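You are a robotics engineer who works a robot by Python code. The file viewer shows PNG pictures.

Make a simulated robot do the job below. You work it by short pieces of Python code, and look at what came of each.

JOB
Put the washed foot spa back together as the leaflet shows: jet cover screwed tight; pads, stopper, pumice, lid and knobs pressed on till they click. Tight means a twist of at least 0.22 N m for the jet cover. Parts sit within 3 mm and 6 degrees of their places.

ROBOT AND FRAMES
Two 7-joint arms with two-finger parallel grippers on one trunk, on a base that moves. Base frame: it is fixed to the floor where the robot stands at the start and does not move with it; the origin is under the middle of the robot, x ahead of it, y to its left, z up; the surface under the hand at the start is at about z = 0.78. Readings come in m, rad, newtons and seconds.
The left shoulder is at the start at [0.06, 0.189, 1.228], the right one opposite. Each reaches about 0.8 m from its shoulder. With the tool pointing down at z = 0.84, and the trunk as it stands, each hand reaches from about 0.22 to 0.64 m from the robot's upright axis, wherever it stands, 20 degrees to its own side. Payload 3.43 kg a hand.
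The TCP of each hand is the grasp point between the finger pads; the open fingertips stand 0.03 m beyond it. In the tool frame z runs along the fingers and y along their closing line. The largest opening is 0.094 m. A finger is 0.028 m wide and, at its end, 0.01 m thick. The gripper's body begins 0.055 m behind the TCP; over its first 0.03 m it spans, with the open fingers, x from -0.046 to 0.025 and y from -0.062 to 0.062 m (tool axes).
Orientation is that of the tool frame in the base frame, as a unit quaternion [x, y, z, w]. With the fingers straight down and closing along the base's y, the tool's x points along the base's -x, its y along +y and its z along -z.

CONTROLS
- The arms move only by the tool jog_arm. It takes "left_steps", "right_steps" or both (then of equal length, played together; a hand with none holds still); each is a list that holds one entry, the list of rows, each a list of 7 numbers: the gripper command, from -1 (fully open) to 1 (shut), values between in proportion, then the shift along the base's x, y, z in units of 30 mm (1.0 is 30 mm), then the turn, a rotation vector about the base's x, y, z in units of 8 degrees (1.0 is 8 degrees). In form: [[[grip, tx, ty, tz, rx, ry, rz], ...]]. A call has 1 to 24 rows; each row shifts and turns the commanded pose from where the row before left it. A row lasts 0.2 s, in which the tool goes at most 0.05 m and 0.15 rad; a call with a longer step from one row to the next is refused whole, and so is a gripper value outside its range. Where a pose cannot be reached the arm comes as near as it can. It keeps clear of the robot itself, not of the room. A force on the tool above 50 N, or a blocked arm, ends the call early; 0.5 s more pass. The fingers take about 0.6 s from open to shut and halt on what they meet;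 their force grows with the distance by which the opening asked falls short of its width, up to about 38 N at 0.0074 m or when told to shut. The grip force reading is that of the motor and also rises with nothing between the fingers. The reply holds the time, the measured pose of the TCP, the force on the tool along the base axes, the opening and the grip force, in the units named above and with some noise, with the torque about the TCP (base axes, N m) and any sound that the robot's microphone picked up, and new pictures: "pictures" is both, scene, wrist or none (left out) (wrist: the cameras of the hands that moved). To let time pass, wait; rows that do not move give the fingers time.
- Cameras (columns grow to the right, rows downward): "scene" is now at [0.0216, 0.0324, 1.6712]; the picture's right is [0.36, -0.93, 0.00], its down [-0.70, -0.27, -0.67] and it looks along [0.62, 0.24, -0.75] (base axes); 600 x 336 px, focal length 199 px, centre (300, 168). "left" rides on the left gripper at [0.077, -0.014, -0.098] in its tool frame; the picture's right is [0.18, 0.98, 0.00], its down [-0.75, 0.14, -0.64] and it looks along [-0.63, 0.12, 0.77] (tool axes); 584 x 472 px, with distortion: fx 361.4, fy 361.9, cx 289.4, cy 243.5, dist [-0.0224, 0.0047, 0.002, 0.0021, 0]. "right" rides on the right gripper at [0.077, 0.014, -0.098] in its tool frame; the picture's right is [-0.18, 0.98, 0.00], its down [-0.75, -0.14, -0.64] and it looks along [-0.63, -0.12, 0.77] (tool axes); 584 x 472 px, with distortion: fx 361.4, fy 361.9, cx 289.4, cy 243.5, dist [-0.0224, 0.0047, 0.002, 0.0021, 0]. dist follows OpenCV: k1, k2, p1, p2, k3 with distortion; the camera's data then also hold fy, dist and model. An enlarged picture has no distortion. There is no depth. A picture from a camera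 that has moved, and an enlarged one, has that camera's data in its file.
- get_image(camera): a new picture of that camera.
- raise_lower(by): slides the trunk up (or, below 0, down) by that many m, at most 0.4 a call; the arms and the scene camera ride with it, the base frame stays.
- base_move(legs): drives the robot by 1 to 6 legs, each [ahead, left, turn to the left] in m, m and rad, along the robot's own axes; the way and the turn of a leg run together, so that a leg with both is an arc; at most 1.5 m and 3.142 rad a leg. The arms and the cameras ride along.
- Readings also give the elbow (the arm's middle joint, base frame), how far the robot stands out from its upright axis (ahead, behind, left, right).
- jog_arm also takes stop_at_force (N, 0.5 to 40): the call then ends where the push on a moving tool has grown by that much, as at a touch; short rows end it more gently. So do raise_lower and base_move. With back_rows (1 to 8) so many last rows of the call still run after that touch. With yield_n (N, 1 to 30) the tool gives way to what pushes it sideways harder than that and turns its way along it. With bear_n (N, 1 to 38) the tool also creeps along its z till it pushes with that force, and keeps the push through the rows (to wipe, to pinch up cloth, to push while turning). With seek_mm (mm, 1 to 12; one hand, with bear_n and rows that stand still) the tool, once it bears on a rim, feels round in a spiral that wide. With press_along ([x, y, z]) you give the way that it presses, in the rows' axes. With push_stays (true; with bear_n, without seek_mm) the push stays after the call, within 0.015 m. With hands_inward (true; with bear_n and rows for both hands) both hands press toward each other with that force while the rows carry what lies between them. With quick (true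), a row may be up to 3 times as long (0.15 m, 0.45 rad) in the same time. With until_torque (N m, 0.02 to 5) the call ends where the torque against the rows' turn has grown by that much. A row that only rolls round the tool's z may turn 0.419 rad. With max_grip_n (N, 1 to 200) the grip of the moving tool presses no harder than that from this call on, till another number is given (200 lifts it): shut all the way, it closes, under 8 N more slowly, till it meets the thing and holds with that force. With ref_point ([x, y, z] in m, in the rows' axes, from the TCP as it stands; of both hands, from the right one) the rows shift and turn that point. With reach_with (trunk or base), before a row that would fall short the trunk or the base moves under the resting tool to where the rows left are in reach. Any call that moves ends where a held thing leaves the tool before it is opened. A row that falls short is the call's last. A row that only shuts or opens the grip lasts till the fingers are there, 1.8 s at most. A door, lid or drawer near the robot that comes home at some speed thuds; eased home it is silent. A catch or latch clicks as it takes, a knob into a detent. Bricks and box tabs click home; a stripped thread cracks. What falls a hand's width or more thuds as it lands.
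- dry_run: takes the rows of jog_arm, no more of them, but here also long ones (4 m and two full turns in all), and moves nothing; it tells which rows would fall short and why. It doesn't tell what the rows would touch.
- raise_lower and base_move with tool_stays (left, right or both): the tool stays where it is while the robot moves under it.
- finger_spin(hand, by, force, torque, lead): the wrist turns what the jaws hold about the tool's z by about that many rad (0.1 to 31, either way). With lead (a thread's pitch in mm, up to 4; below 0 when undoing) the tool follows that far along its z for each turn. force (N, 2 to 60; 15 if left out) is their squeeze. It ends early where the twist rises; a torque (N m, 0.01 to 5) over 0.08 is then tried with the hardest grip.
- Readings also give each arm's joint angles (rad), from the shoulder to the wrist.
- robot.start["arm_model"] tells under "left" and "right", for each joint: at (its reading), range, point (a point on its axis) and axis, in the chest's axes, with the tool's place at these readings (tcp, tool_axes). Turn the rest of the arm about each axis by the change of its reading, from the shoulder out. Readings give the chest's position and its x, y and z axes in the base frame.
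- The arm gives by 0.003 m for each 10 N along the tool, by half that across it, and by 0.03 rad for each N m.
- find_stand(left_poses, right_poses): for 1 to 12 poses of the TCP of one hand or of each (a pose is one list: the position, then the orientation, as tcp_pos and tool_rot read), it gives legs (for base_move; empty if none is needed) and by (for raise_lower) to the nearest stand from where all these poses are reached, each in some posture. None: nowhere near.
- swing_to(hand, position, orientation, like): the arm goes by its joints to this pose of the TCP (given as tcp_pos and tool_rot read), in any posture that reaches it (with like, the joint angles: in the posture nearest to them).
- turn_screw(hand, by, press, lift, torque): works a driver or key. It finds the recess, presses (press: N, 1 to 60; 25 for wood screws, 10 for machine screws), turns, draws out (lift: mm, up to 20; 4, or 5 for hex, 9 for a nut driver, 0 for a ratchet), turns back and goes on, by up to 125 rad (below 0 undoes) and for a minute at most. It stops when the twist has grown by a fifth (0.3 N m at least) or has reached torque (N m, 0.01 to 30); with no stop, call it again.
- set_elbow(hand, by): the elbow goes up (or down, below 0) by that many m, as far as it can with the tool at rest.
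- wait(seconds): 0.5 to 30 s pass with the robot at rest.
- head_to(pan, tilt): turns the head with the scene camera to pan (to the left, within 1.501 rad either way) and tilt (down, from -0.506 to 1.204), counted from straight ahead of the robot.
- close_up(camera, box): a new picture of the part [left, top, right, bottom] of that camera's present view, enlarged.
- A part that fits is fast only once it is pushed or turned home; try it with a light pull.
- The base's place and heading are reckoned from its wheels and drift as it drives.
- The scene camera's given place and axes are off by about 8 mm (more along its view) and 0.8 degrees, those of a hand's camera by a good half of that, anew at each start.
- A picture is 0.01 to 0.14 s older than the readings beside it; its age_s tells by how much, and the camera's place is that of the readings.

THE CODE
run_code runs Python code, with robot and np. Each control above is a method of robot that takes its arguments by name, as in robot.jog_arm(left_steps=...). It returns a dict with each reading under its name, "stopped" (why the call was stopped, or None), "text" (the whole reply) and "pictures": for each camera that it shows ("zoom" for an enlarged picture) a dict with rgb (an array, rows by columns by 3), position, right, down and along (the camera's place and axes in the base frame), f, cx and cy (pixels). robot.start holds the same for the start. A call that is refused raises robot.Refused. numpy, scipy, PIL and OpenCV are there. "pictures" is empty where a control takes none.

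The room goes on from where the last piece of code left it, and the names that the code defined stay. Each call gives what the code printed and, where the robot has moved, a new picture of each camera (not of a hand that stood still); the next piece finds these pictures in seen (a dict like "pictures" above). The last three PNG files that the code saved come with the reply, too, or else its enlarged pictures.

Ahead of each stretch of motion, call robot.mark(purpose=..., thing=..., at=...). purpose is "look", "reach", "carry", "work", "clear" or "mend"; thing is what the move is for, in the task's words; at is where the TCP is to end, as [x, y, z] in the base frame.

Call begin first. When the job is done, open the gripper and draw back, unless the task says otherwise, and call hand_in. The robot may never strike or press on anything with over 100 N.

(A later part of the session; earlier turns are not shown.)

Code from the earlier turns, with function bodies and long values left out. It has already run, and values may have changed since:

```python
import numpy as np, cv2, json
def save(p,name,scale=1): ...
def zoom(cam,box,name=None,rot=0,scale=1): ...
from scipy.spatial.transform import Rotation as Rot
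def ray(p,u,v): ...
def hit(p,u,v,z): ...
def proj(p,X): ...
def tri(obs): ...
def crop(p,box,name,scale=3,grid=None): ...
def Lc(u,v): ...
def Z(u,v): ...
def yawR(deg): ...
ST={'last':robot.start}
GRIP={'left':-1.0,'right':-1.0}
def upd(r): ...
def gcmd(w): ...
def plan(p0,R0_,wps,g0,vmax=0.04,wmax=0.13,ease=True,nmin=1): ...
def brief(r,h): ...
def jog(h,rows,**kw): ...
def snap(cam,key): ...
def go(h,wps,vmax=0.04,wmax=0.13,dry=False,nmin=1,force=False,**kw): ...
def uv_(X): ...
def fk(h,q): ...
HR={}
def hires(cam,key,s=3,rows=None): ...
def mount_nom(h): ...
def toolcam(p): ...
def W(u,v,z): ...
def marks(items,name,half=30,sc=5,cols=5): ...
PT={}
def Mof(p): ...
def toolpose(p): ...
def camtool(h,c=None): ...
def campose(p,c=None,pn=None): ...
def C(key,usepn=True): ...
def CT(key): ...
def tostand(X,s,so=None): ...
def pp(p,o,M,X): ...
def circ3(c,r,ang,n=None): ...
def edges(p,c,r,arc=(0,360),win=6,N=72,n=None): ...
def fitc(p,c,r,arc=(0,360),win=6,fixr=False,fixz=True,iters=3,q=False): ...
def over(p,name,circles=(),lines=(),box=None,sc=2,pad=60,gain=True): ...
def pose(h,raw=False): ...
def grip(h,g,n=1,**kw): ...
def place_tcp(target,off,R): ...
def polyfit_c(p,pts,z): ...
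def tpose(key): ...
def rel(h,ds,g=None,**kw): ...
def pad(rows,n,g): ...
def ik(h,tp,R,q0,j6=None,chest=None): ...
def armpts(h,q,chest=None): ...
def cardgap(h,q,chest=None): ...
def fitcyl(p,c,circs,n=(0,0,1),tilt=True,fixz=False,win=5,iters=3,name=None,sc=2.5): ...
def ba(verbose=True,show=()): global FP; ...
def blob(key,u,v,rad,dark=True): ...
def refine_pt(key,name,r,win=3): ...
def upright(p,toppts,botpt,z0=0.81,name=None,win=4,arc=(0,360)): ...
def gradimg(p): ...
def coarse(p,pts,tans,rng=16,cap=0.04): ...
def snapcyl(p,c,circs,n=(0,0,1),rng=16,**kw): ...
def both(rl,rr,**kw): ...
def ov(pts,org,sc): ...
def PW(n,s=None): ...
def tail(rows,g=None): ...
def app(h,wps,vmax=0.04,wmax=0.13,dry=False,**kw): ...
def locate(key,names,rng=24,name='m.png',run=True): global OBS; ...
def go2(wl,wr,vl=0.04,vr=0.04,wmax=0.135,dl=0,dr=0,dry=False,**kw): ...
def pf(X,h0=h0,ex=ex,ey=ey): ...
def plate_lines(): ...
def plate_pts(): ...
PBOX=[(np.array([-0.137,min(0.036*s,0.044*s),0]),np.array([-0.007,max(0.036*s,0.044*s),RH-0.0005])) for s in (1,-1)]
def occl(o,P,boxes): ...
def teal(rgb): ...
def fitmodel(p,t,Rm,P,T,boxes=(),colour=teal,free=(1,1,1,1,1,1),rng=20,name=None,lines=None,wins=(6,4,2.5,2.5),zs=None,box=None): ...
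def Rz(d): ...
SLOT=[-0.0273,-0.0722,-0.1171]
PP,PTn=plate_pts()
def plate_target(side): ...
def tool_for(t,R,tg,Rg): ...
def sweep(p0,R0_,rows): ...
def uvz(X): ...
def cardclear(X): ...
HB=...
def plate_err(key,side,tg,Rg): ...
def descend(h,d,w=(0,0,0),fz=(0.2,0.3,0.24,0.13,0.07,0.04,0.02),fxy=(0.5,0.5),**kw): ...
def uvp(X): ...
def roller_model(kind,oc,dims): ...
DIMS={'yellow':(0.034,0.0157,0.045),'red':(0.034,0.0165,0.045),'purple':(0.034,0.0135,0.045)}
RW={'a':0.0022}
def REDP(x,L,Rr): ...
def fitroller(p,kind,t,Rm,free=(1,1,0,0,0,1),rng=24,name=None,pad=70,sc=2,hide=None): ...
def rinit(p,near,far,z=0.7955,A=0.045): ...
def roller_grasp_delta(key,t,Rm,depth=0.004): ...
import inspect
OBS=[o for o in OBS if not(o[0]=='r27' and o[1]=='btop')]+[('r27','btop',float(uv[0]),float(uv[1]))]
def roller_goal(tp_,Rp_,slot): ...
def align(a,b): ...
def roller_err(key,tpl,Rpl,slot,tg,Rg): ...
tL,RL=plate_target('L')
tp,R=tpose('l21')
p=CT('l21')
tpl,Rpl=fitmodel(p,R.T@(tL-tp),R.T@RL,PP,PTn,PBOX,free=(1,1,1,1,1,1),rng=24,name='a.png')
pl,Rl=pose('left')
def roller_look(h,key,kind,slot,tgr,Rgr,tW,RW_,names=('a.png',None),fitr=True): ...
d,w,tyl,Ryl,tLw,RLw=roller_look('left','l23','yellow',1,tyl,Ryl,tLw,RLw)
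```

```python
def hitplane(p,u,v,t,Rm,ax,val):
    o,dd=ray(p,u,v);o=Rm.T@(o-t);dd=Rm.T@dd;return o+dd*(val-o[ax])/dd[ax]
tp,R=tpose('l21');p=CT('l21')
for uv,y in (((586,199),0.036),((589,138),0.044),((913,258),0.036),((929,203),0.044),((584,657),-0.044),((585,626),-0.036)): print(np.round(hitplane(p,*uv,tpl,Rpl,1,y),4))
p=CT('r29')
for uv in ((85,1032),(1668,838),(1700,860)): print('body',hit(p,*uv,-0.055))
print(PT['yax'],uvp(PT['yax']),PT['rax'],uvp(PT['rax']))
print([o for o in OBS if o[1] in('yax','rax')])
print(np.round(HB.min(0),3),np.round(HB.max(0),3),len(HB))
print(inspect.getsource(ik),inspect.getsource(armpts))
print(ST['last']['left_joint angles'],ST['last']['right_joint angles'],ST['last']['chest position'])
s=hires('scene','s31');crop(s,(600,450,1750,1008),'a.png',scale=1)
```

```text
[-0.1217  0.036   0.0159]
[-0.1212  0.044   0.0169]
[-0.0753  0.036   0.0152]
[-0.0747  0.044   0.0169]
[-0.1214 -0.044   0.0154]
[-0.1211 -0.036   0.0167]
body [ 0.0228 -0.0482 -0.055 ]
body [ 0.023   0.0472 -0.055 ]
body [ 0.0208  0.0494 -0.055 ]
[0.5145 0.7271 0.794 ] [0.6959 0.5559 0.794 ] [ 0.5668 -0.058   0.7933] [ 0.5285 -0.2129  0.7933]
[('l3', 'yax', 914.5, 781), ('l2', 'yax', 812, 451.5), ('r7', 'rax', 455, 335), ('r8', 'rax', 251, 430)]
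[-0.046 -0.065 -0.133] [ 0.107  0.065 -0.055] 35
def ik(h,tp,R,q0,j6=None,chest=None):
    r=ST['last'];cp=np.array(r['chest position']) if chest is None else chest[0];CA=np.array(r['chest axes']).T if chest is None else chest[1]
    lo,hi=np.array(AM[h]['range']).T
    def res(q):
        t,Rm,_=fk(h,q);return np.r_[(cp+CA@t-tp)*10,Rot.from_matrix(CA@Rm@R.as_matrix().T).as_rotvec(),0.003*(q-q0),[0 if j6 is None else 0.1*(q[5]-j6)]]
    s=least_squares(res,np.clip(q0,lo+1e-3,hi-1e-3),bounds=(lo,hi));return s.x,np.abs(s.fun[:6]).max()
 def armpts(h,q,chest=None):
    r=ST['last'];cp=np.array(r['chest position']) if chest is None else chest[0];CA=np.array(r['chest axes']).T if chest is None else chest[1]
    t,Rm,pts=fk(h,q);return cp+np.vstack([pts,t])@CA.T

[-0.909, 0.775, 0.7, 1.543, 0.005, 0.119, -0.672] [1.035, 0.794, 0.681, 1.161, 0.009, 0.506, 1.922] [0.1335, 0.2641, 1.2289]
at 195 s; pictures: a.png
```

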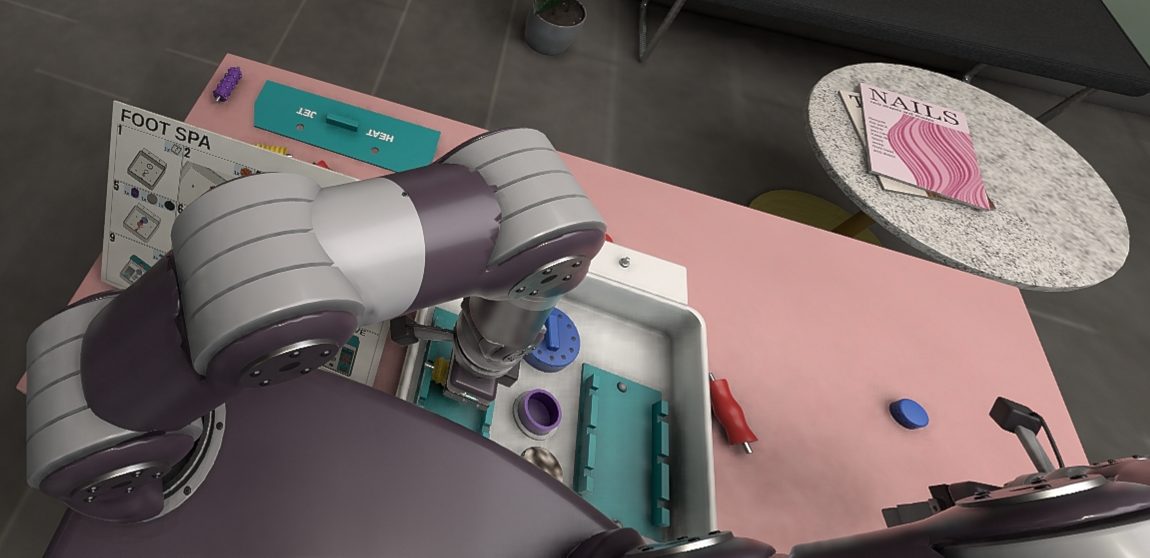

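```python
def roller_goal(tp_,Rp_,slot):
    return tp_+Rp_@np.array([SLOT[slot],0,0.020]),Rp_@np.array([0,1.,0])
def pathcheck(h,wps,extra=None):
    p0,R0_=pose(h);rows=tail(plan(p0,R0_,wps,GRIP[h]));q=np.array(ST['last'][h+'_joint angles']);out=[]
    for p_,R_ in sweep(p0,R0_,rows):
        q,e=ik(h,p_,R_,q);X=p_+R_.apply(np.vstack([HB,[[0,0.04,0.03],[0,-0.04,0.03]]]+([extra] if extra is not None else [])))
        print(uvp(p_),'hand %.3f'%cardclear(X),'arm',cardgap(h,q),'e %.3f'%e,np.round(q,2))
pl,Rl=pose('left');pr,Rr_=pose('right');Y=yawR(-73.9)
wl=[(pl+[0,0,0.06],Rl,gcmd(0.04)),(W(0.50,0.09,0.96),Y,gcmd(0.045)),(W(0.62,0.08,0.965),Y,gcmd(0.05)),(W(0.70,0.14,0.965),Y,None),(W(0.705,0.42,0.95),Y,None),(W(0.70,0.51,0.90),Y,None)]
pathcheck('left',wl)
wl2=[(pl+[0,0,0.07],Rl,gcmd(0.04)),(W(0.47,0.20,1.03),Y,gcmd(0.045)),(W(0.55,0.33,1.115),Y,gcmd(0.05)),(W(0.66,0.44,1.11),Y,None),(W(0.70,0.50,1.04),Y,None),(W(0.70,0.51,0.90),Y,None)]
pathcheck('left',wl2)
```

```text
[0.4707 0.1401 0.8765] hand 0.023 arm [0.269 0.154 0.148 0.151] e 0.000 [-0.91  0.7   0.69  1.6   0.02  0.15 -0.69]
[0.4715 0.1386 0.9146] hand 0.042 arm [0.301 0.169 0.149 0.149] e 0.000 [-0.91  0.59  0.67  1.67  0.01  0.21 -0.68]
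[0.4868 0.1125 0.939 ] hand 0.045 arm [0.318 0.189 0.161 0.157] e 0.000 [-0.92  0.59  0.6   1.61  0.01  0.34 -0.67]
[0.5054 0.0896 0.9602] hand 0.054 arm [0.328 0.208 0.176 0.167] e 0.000 [-0.92  0.61  0.53  1.54  0.    0.46 -0.67]
[0.5441 0.0863 0.9618] hand 0.044 arm [0.313 0.201 0.166 0.156] e 0.000 [-0.85  0.69  0.48  1.44  0.    0.53 -0.73]
[0.5828 0.0831 0.9634] hand 0.057 arm [0.299 0.201 0.165 0.154] e 0.000 [-0.79  0.78  0.42  1.32  0.    0.62 -0.79]
[0.6212 0.0809 0.965 ] hand 0.049 arm [0.284 0.207 0.172 0.161] e 0.000 [-0.74  0.88  0.35  1.2   0.    0.71 -0.84]
[0.6523 0.1042 0.965 ] hand 0.041 arm [0.273 0.198 0.161 0.15 ] e 0.000 [-0.66  0.91  0.33  1.15  0.    0.74 -0.92]
[0.6834 0.1275 0.965 ] hand 0.063 arm [0.263 0.197 0.16  0.149] e 0.000 [-0.59  0.96  0.3   1.1   0.    0.79 -0.99]
[0.7003 0.1581 0.964 ] hand 0.074 arm [0.26  0.191 0.153 0.141] e 0.000 [-0.52  0.96  0.3   1.1   0.    0.78 -1.06]
[0.701  0.1969 0.962 ] hand 0.053 arm [0.265 0.178 0.137 0.125] e 0.000 [-0.45  0.89  0.35  1.18  0.    0.72 -1.13]
[0.7017 0.2357 0.9599] hand 0.052 arm [0.269 0.172 0.131 0.119] e 0.000 [-0.38  0.85  0.38  1.25  0.    0.67 -1.21]
[0.7024 0.2745 0.9578] hand 0.052 arm [0.272 0.171 0.131 0.119] e 0.000 [-0.3   0.81  0.41  1.29  0.01  0.63 -1.29]
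[0.7031 0.3133 0.9557] hand 0.053 arm [0.273 0.17  0.13  0.12 ] e 0.000 [-0.22  0.79  0.43  1.33  0.01  0.6  -1.37]
[0.7038 0.3521 0.9536] hand 0.054 arm [0.273 0.169 0.13  0.121] e 0.000 [-0.13  0.77  0.44  1.35  0.01  0.58 -1.46]
[0.7045 0.391  0.9516] hand 0.055 arm [0.272 0.168 0.13  0.121] e 0.000 [-0.04  0.77  0.45  1.35  0.01  0.57 -1.54]
[0.7045 0.4285 0.9453] hand 0.056 arm [0.267 0.164 0.128 0.122] e 0.000 [ 0.04  0.79  0.45  1.34  0.01  0.56 -1.63]
[0.7026 0.4625 0.9264] hand 0.053 arm [0.251 0.151 0.122 0.12 ] e 0.000 [ 0.12  0.84  0.45  1.31  0.01  0.54 -1.7 ]
[0.7008 0.4964 0.9075] hand 0.052 arm [0.233 0.138 0.118 0.118] e 0.000 [ 0.19  0.9   0.45  1.27  0.01  0.52 -1.78]
[0.7004 0.5032 0.9038] hand 0.052 arm [0.23  0.136 0.117 0.117] e 0.000 [ 0.21  0.91  0.45  1.26  0.01  0.52 -1.79]
[0.7002 0.5073 0.9015] hand 0.052 arm [0.228 0.135 0.117 0.117] e 0.000 [ 0.21  0.92  0.45  1.25  0.01  0.52 -1.8 ]
[0.7  0.51 0.9 ] hand 0.053 arm [0.226 0.134 0.117 0.117] e 0.000 [ 0.22  0.93  0.45  1.25  0.01  0.52 -1.81]
[0.4707 0.1401 0.8761] hand 0.023 arm [0.269 0.154 0.148 0.151] e 0.000 [-0.91  0.7   0.69  1.59  0.02  0.15 -0.69]
[0.4707 0.1401 0.9143] hand 0.043 arm [0.301 0.168 0.149 0.148] e 0.000 [-0.91  0.59  0.67  1.67  0.01  0.2  -0.68]
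[0.4705 0.1544 0.9487] hand 0.060 arm [0.328 0.18  0.146 0.14 ] e 0.000 [-0.88  0.47  0.66  1.77  0.01  0.24 -0.71]
[0.4703 0.1731 0.982 ] hand 0.056 arm [0.357 0.196 0.151 0.13 ] e 0.000 [-0.84  0.35  0.64  1.87  0.01  0.28 -0.75]
[0.4701 0.1918 1.0153] hand 0.057 arm [0.387 0.217 0.164 0.122] e 0.000 [-0.8   0.23  0.61  1.96  0.01  0.34 -0.79]
[0.4798 0.2159 1.0404] hand 0.045 arm [0.407 0.231 0.172 0.105] e 0.000 [-0.72  0.15  0.58  2.02  0.01  0.39 -0.87]
[0.4973 0.2443 1.059 ] hand 0.034 arm [0.418 0.24  0.176 0.088] e 0.000 [-0.6   0.1   0.55  2.04  0.01  0.45 -0.98]
[0.5147 0.2727 1.0775] hand 0.029 arm [0.429 0.252 0.186 0.078] e 0.000 [-0.49  0.06  0.52  2.05  0.01  0.51 -1.1 ]
[0.5322 0.3011 1.0961] hand 0.027 arm [0.44  0.266 0.198 0.076] e 0.000 [-0.37  0.04  0.48  2.04  0.01  0.58 -1.21]
[0.5497 0.3295 1.1147] hand 0.043 arm [0.449 0.282 0.212 0.082] e 0.000 [-0.26  0.03  0.45  2.01  0.    0.65 -1.32]
[0.5765 0.3565 1.1138] hand 0.052 arm [0.439 0.279 0.209 0.074] e 0.000 [-0.16  0.1   0.43  1.93  0.    0.68 -1.42]
[0.6035 0.3835 1.1126] hand 0.046 arm [0.428 0.278 0.209 0.075] e 0.000 [-0.07  0.17  0.41  1.85  0.    0.71 -1.51]
[0.6305 0.4105 1.1113] hand 0.040 arm [0.418 0.28  0.212 0.086] e 0.000 [ 0.    0.25  0.39  1.75  0.    0.75 -1.59]
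[0.6575 0.4375 1.1101] hand 0.050 arm [0.407 0.285 0.218 0.102] e 0.000 [ 0.07  0.35  0.35  1.64  0.    0.8  -1.66]
[0.6738 0.4607 1.0859] hand 0.051 arm [0.384 0.267 0.202 0.102] e 0.000 [ 0.12  0.44  0.36  1.57  0.    0.78 -1.71]
[0.689  0.4835 1.0593] hand 0.065 arm [0.359 0.248 0.187 0.108] e 0.000 [ 0.17  0.54  0.36  1.49  0.    0.75 -1.75]
[0.7    0.5008 1.0295] hand 0.066 arm [0.332 0.227 0.171 0.117] e 0.000 [ 0.2   0.64  0.36  1.42  0.    0.72 -1.79]
[0.7    0.5035 0.9914] hand 0.050 arm [0.303 0.195 0.145 0.117] e 0.000 [ 0.21  0.72  0.39  1.39  0.01  0.65 -1.79]
[0.7    0.5062 0.9533] hand 0.050 arm [0.272 0.166 0.127 0.117] e 0.000 [ 0.21  0.8   0.41  1.35  0.01  0.59 -1.8 ]
[0.7    0.5089 0.9152] hand 0.050 arm [0.24  0.142 0.117 0.117] e 0.000 [ 0.22  0.9   0.42  1.29  0.01  0.53 -1.81]
[0.7    0.5095 0.9076] hand 0.051 arm [0.233 0.138 0.117 0.117] e 0.000 [ 0.22  0.92  0.42  1.28  0.01  0.52 -1.81]
[0.7    0.5098 0.903 ] hand 0.052 arm [0.229 0.135 0.117 0.117] e 0.000 [ 0.22  0.93  0.42  1.27  0.01  0.52 -1.81]
[0.7  0.51 0.9 ] hand 0.053 arm [0.227 0.134 0.117 0.117] e 0.000 [ 0.22  0.94  0.42  1.27  0.01  0.52 -1.81]
at 195 s; pictures: none, as the robot has not moved
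```

```python
r=rel('left',[[0.0003,0,-0.001],[0,0,-0.0007]],stop_at_force=5)
robot.mark(purpose='clear',thing='yellow roller',at=list(map(float,pl+[0,0,0.06])))
grip('left',gcmd(0.04))
hires('left','l24');save(HR['l24'],'c.png',scale=1)
pl,Rl=pose('left')
wl=[(pl+[0,0,0.06],Rl,gcmd(0.04)),(W(0.50,0.09,0.96),Y,gcmd(0.045)),(W(0.62,0.08,0.965),Y,gcmd(0.05)),(W(0.70,0.14,0.965),Y,None),(W(0.705,0.42,0.95),Y,None),(W(0.70,0.511,0.885),Y,None)]
red1=W(0.568,-0.192,0.7965)
wr=[(W(0.55,-0.235,0.91),yawR(-141),gcmd(0.052)),(red1+[0,0,0.095],yawR(-136.6),gcmd(0.052))]
robot.mark(purpose='reach',thing='second yellow roller (left hand) and red roller (right hand)',at=list(map(float,wl[-1][0])))
r=go2(wl,wr,dr=10,vr=0.025)
hires('left','l25');hires('right','r30');save(HR['r30'],'b.png');save(HR['l25'],'a.png')
```

```text
[195.9] left p=[0.4134 0.2638 0.8518] ypr=[-73.7  -0.2  -0. ] F=[0.3, 0.9, -0.1] T=[-0.03, -0.03, 0.01] w=0.0301 ff=17.7 stop=None left joints allow a turn about the tool's z of: [2.269, -3.665]
[196.5] left p=[0.4139 0.2647 0.852 ] ypr=[-73.7  -0.1  -0.1] F=[0.1, -0.3, 0.1] T=[0.01, 0.01, -0.03] w=0.04 ff=0.1 stop=None left joints allow a turn about the tool's z of: [2.269, -3.665]
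[201.6] left p=[0.5298 0.6855 0.8848] ypr=[-73.9   0.    0. ] F=[0.2, -0.4, -0.3] T=[0.0, 0.0, 0.0] w=0.0499 ff=0.1 stop=None left joints allow a turn about the tool's z of: [1.222, -4.712] | right joints allow a turn about the tool's z of: [0.873, -4.887]
[201.6] right p=[ 0.5997 -0.0265  0.8917] ypr=[-136.3    0.1   -0.1] F=[0.0, -0.1, 0.2] T=[0.03, 0.01, -0.01] w=0.0534 ff=0.0 stop=None left joints allow a turn about the tool's z of: [1.222, -4.712] | right joints allow a turn about the tool's z of: [0.873, -4.887]
at 202 s; pictures: scene, right, left, c.png, b.png, a.png
```

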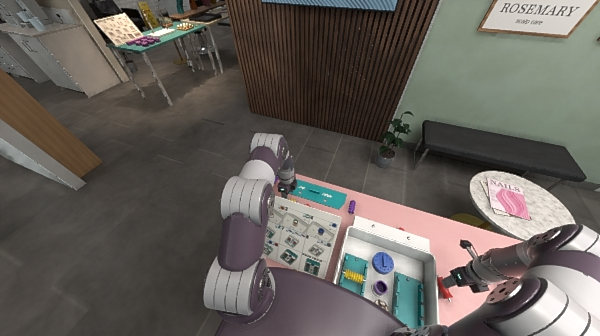

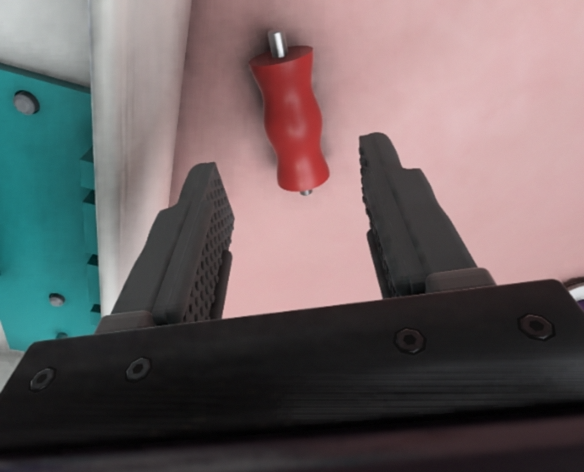

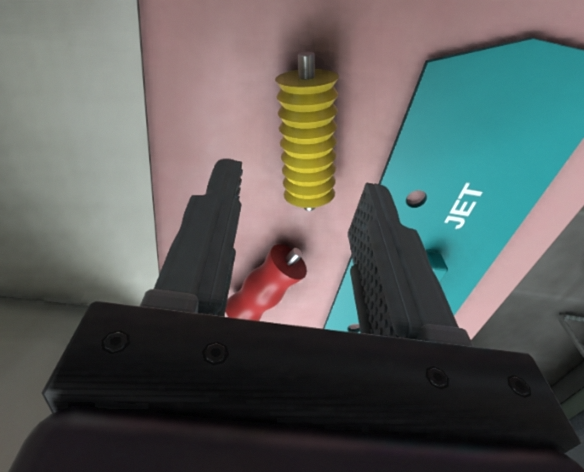

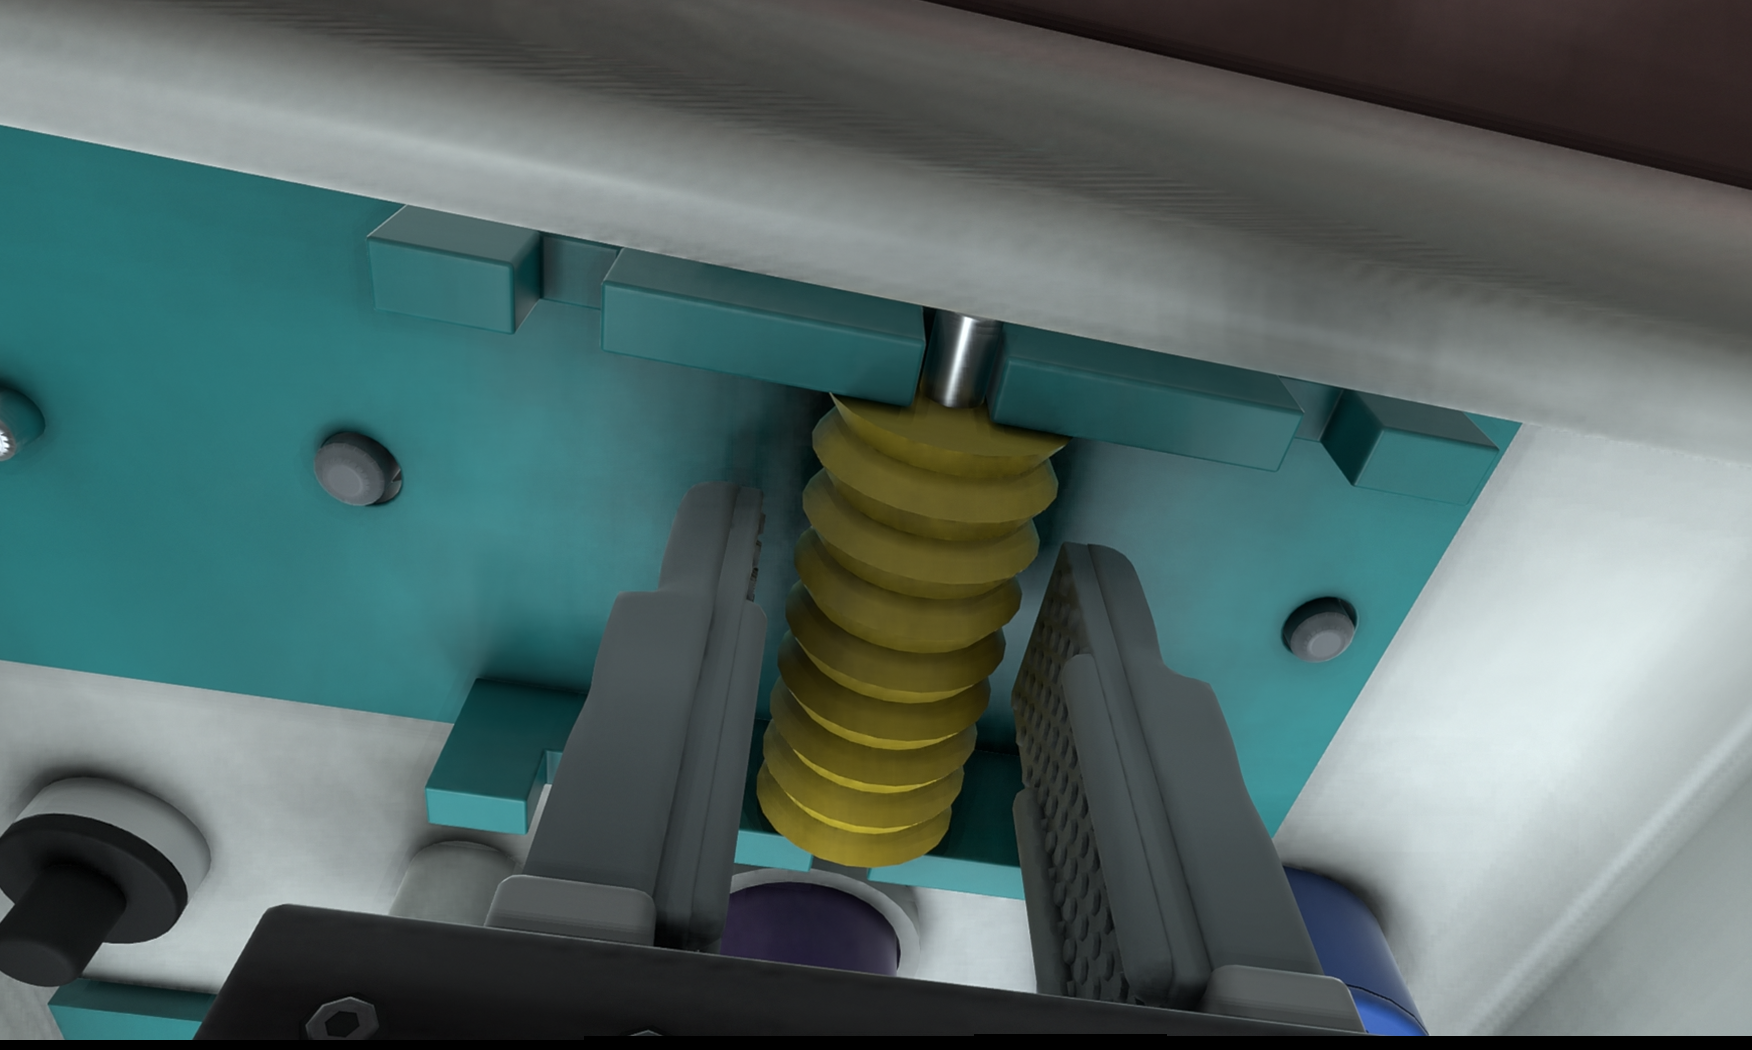

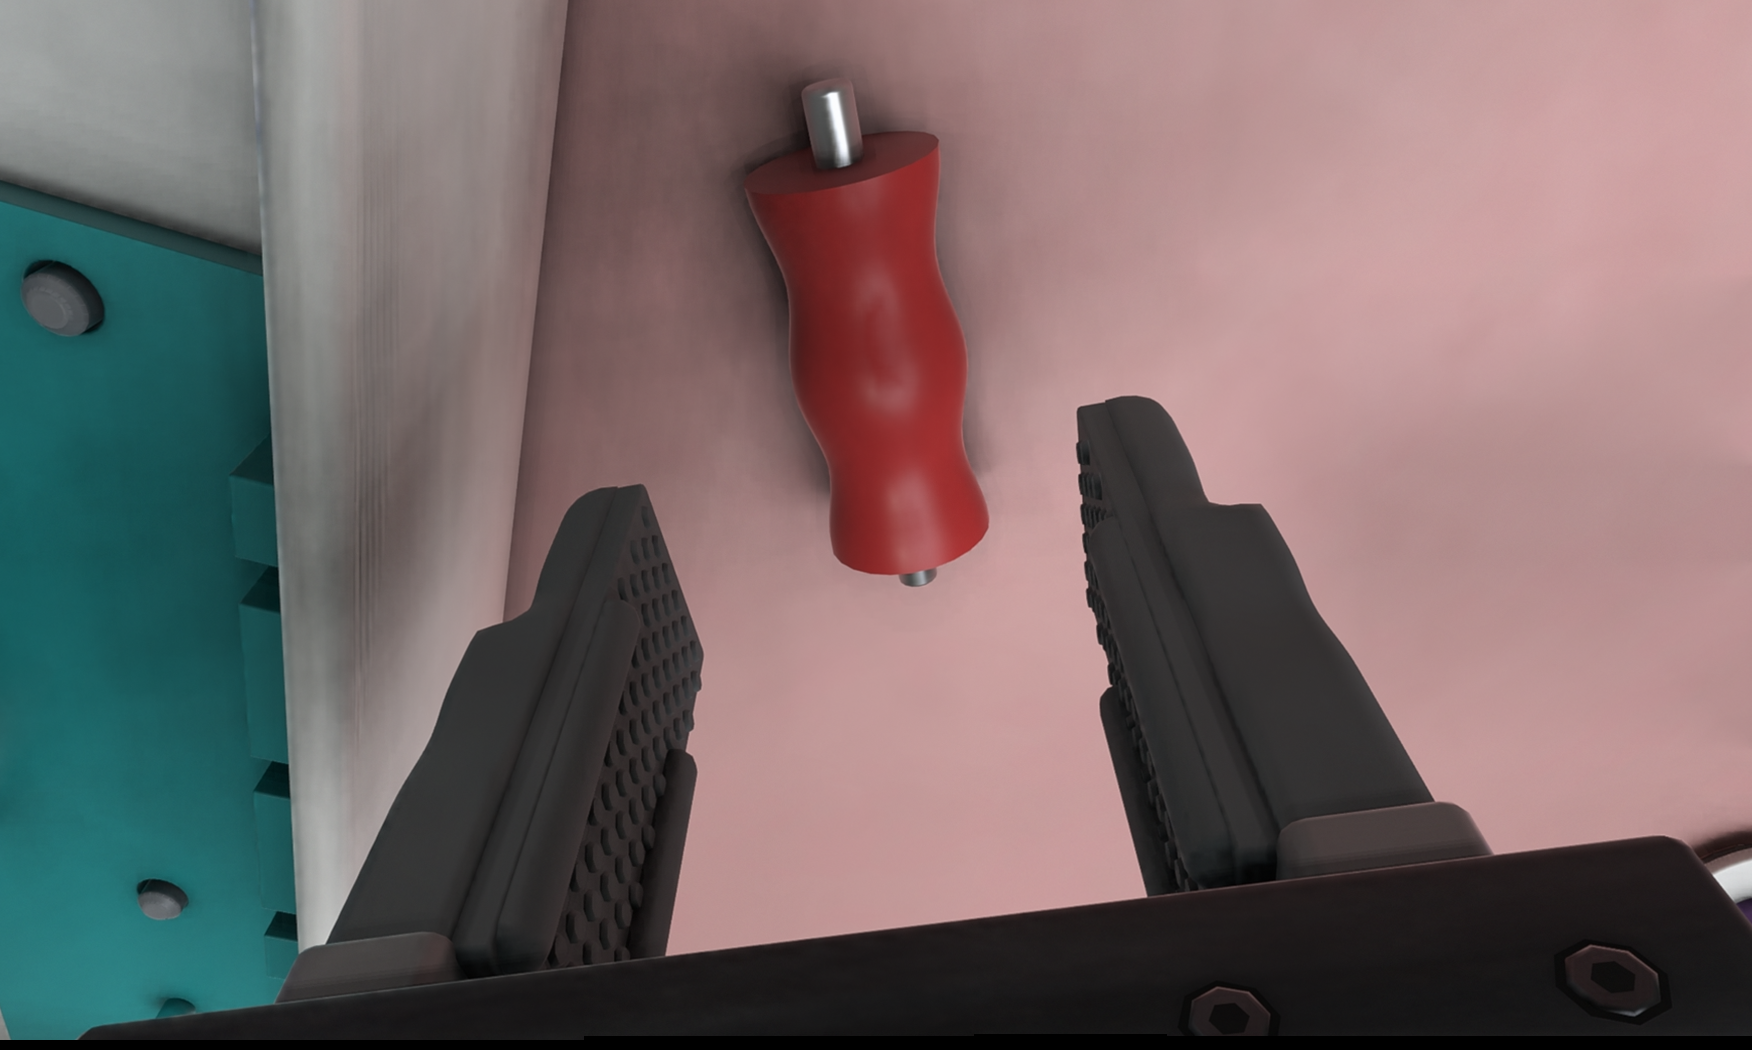

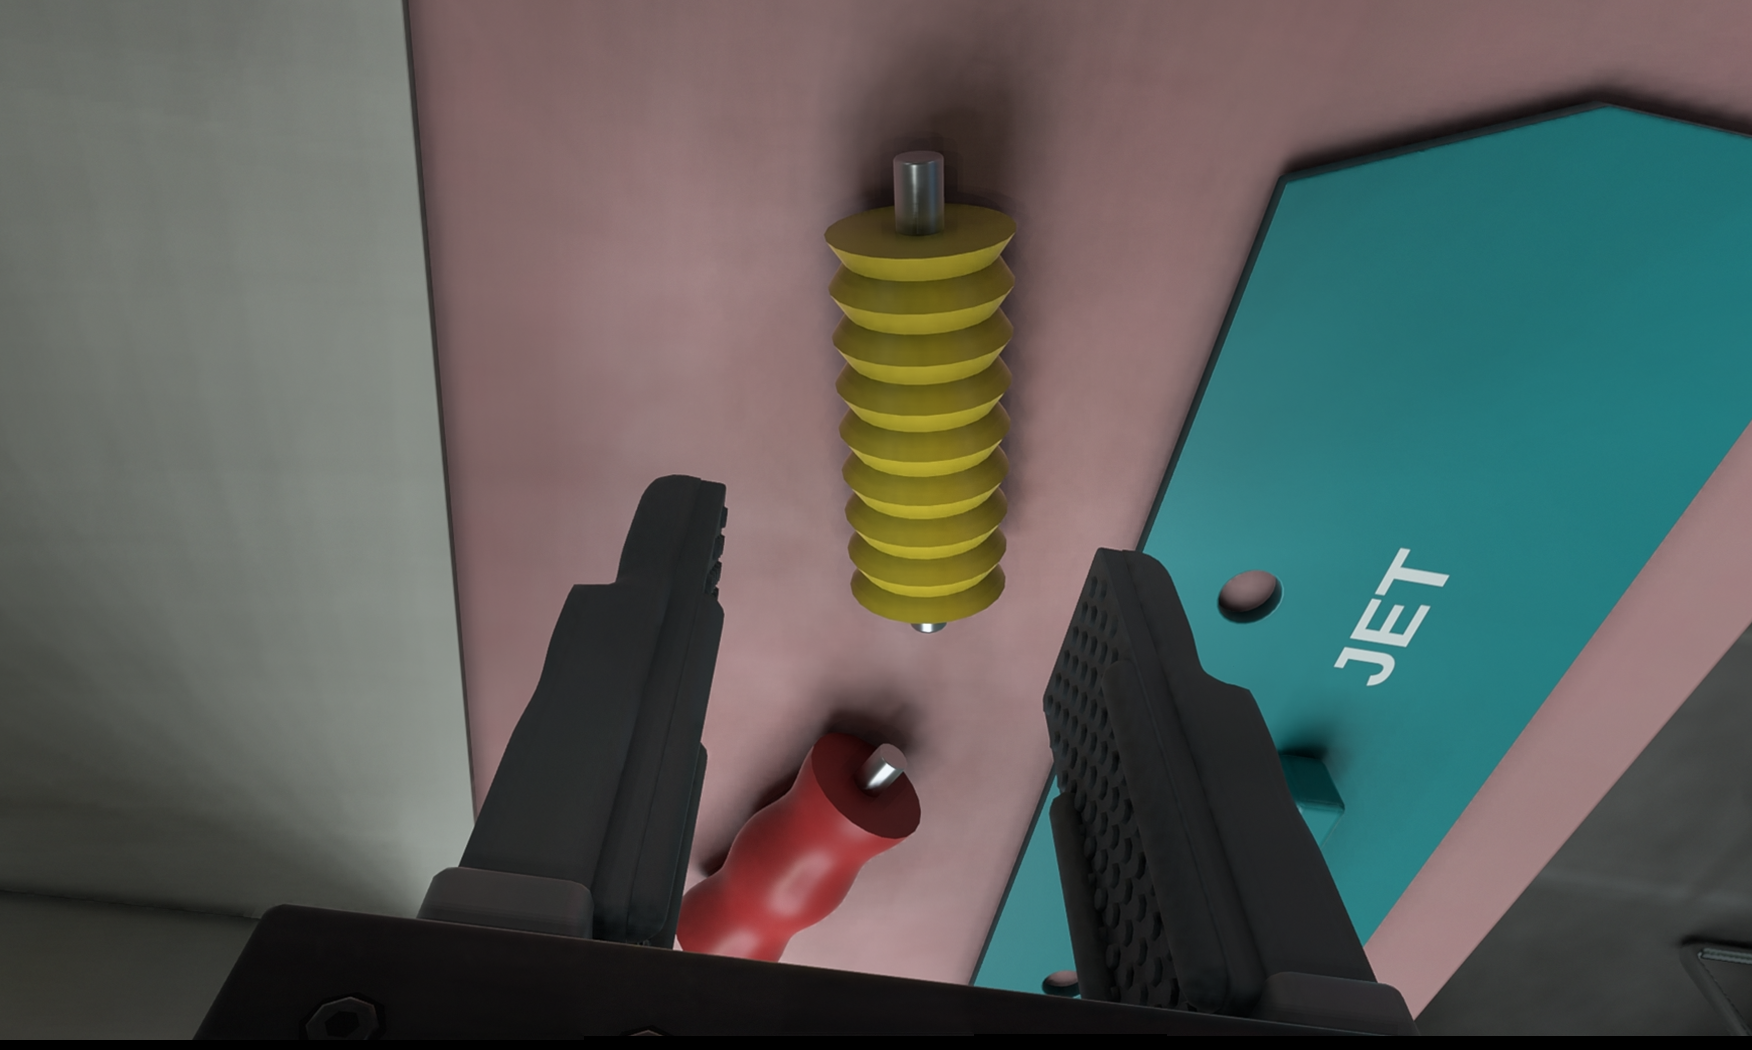

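```python
p=C('l25');t,Rm=rinit(p,(918,158),(928,625));ty,Ry=fitroller(p,'yellow',t,Rm,free=(1,1,1,0,0,1),name='a.png',sc=1.6);print(uvp(ty))
t,Rm=rinit(p,(890,758),(700,960));tr2,Rr2=fitroller(p,'red',t,Rm,free=(1,1,0,0,0,1),name='c.png',rng=8);print(uvp(tr2))
p=C('r30');t,Rm=rinit(p,(827,85),(918,577));tr1,Rr1=fitroller(p,'red',t,Rm,free=(1,1,1,0,0,1),name='b.png');print(uvp(tr1))
```

```text
len 0.09092413976466916
model t [0.536  0.6888 0.797 ] ypr [119.67   0.     0.  ] n 199 of 199 inl 0.95
model t [0.536  0.6888 0.797 ] ypr [119.67   0.     0.  ] n 199 of 199 inl 0.96
[0.706  0.5131 0.797 ]
len 0.0927272754450557
model t [0.5633 0.5672 0.7955] ypr [81.96  0.    0.  ] n 180 of 204 inl 0.45
model t [0.5633 0.5673 0.7955] ypr [82.01  0.    0.  ] n 181 of 204 inl 0.52
[0.6985 0.3888 0.7955]
len 0.08969407853438555
model t [ 0.5999 -0.0284  0.7938] ypr [43.74  0.    0.  ] n 188 of 204 inl 0.55
model t [ 0.6    -0.0284  0.7937] ypr [43.82  0.    0.  ] n 188 of 204 inl 0.62
[ 0.5685 -0.1937  0.7937]
at 202 s; pictures: a.png, c.png, b.png
```

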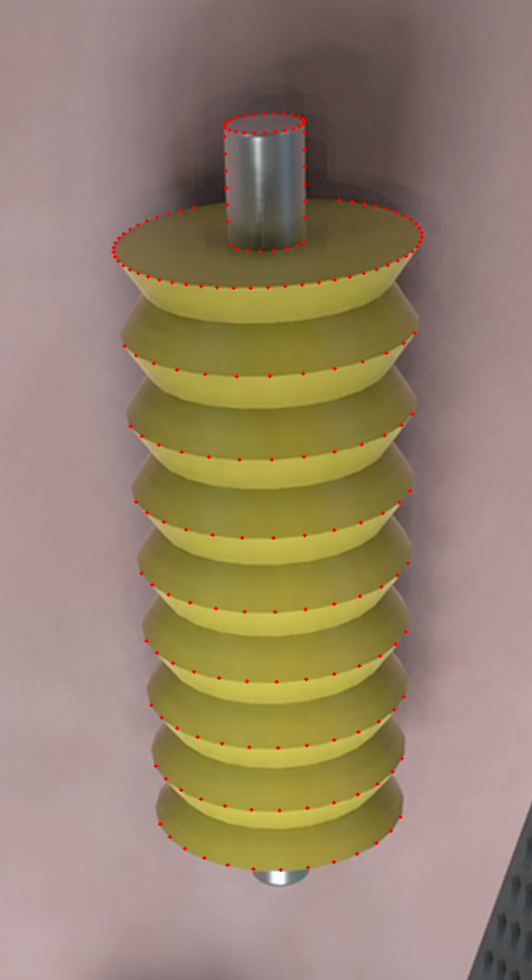

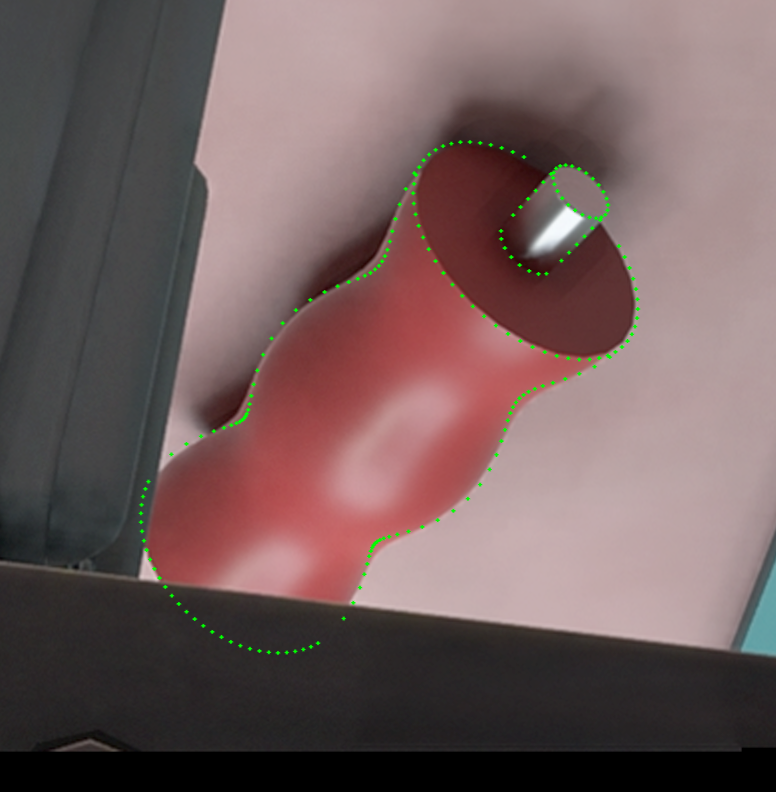

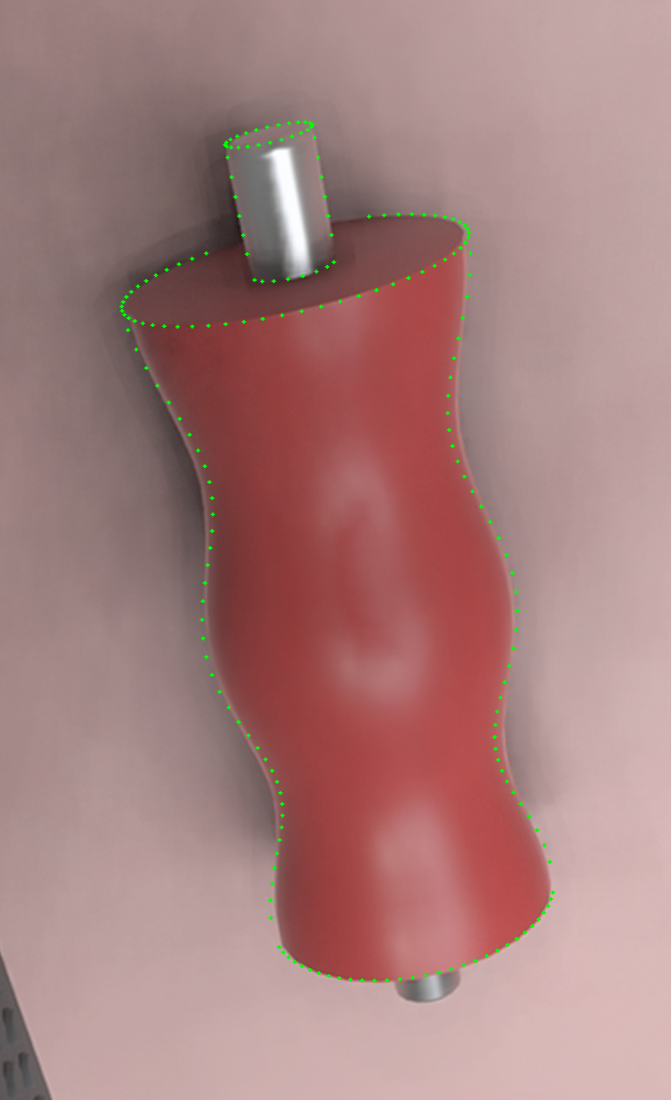

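```python
DIMS['red']=(0.034,0.016,0.045);RW['a']=0.0016
p=C('r30');tr1,Rr1=fitroller(p,'red',tr1,Rr1,free=(1,1,1,0,0,1),name='b.png',rng=0);print(uvp(tr1))
tr2,Rr2=fitroller(C('l25'),'red',tr2,Rr2,free=(1,1,1,0,0,1),rng=0);print(uvp(tr2))
for uv in ((256,10),(280,600),(297,930),(300,10),(320,600),(385,300)): print(uv,uvp(hit(p,*uv,0.878)))
dr,wr_=roller_grasp_delta('r30',tr1,Rr1);dl,wl_=roller_grasp_delta('l25',ty,Ry);print(dr,wr_,dl,wl_)
tp,R=tpose('r30');Rg_=Rot.from_rotvec(np.radians(wr_)).as_matrix()@R
print(uvz(tp+dr+np.array([[0.023,-0.05,-0.055],[-0.023,-0.05,-0.055],[0.025,-0.062,-0.055],[0.1,0.0,-0.09]])@Rg_.T))
tp,R=tpose('l25');Rg_=Rot.from_rotvec(np.radians(wl_)).as_matrix()@R;print(cardclear(tp+dl+HB@Rg_.T),uvz(tp+dl+HB@Rg_.T).min(0),cardgap('left',ik('left',tp+dl,Rot.from_matrix(Rg_),np.array(ST['last']['left_joint angles']))[0]))
```

```text
model t [ 0.6001 -0.0283  0.7946] ypr [43.85  0.    0.  ] n 200 of 204 inl 0.80
model t [ 0.6001 -0.0283  0.7947] ypr [43.83  0.    0.  ] n 200 of 204 inl 0.84
[ 0.5687 -0.1936  0.7947]
model t [0.5629 0.5679 0.7964] ypr [82.01  0.    0.  ] n 199 of 204 inl 0.79
model t [0.5629 0.5679 0.7963] ypr [82.  0.  0.] n 197 of 204 inl 0.84
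[0.6983 0.3896 0.7963]
(256, 10) [ 0.6135 -0.1242  0.878 ]
(280, 600) [ 0.552  -0.1237  0.878 ]
(297, 930) [ 0.4889 -0.1238  0.878 ]
(300, 10) [ 0.6145 -0.1277  0.878 ]
(320, 600) [ 0.5534 -0.1283  0.878 ]
(385, 300) [ 0.5919 -0.135   0.878 ]
[-0.0012 -0.002  -0.0697] [-0.0806  0.2058  0.1668] [ 0.0055  0.0028 -0.0641] [ 0.0069  0.0345 13.5519]
[[ 0.5658 -0.1386  0.8757]
 [ 0.5251 -0.16    0.8757]
 [ 0.562  -0.1271  0.8757]
 [ 0.6572 -0.1471  0.9107]]
0.09318920990535855 [0.6369 0.4532 0.878 ] [0.156 0.104 0.124 0.148]
at 202 s; pictures: b.png
```

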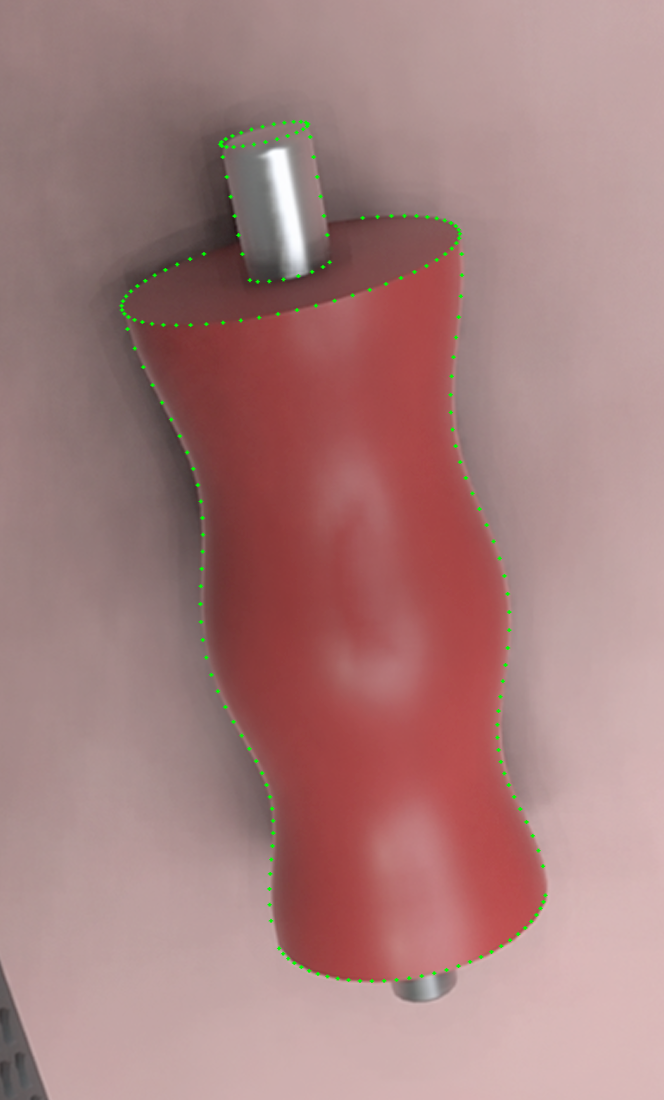

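```python
def grasp_delta(key,t,Rm,depth=0.004,lean=0):
    tp,R=tpose(key);yw=np.degrees(np.arctan2(Rm[1,0],Rm[0,0]))-180;Rt=(yawR(yw)*Rot.from_euler('x',lean,degrees=True)).as_matrix()
    return t-Rt@np.array([0,0,0.03-depth])-tp,np.degrees(Rot.from_matrix(Rt@R.T).as_rotvec()),Rt
def drows(d,w,g,fz=(0.14,0.24,0.26,0.19,0.10,0.05,0.02),fxy=(0.3,0.4,0.3)):
    fxy=list(fxy)+[0]*(len(fz)-len(fxy))
    return [[g,d[0]*b/0.03,d[1]*b/0.03,d[2]*a/0.03,w[0]*b/8,w[1]*b/8,w[2]*b/8] for a,b in zip(fz,fxy)]
dr,wr_,Rg_=grasp_delta('r30',tr1,Rr1,lean=5);tp,R=tpose('r30')
print(uvz(tp+dr+np.array([[0.025,-0.062,-0.055],[0,0.035,0.03],[0,-0.035,0.03]])@Rg_.T))
assert uvz(tp+dr+np.array([[0.025,-0.062,-0.055]])@Rg_.T)[0,1]<-0.131
dl,wl_,_=grasp_delta('l25',ty,Ry)
r=both(drows(dl,wl_,gcmd(0.046)),drows(dr,wr_,gcmd(0.046)))
hires('left','l26');hires('right','r31')
tp,R=tpose('l26');tyl,Ryl=fitroller(CT('l26'),'yellow',R.T@(ty-tp),R.T@Ry,free=(1,1,1,0,1,1),name='a.png',sc=1.2)
tp,R=tpose('r31');trr,Rrr=fitroller(CT('r31'),'red',R.T@(tr1-tp),R.T@Rr1,free=(1,1,1,0,1,1),name='b.png',sc=1.2)
```

```text
[[ 0.5654 -0.1335  0.8808]
 [ 0.5848 -0.2241  0.7876]
 [ 0.5523 -0.1624  0.7937]]
[203.4] left p=[0.5358 0.6891 0.8206] ypr=[-60.7   0.2   0. ] F=[-0.3, -1.1, -0.5] T=[0.01, -0.02, 0.05] w=0.0461 ff=0.0 stop=None left joints allow a turn about the tool's z of: [1.396, -4.538] | right joints allow a turn about the tool's z of: [1.047, -4.887]
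[203.4] right p=[ 0.599  -0.0306  0.8213] ypr=[-136.3   -0.1   -5.1] F=[0.5, -0.3, 1.3] T=[0.03, 0.0, 0.0] w=0.0461 ff=0.1 stop=None left joints allow a turn about the tool's z of: [1.396, -4.538] | right joints allow a turn about the tool's z of: [1.047, -4.887]
model t [0.0003 0.0002 0.0254] ypr [ -0.14  -0.3  179.97] n 199 of 199 inl 0.92
model t [0.0003 0.0002 0.0254] ypr [ -0.14  -0.3  179.97] n 199 of 199 inl 0.95
model t [0.0002 0.0002 0.0265] ypr [ -0.27  -0.17 174.91] n 202 of 204 inl 0.69
model t [0.0002 0.0002 0.0265] ypr [ -0.27  -0.17 174.91] n 197 of 204 inl 0.77
at 203 s; pictures: scene, right, left, a.png, b.png
```

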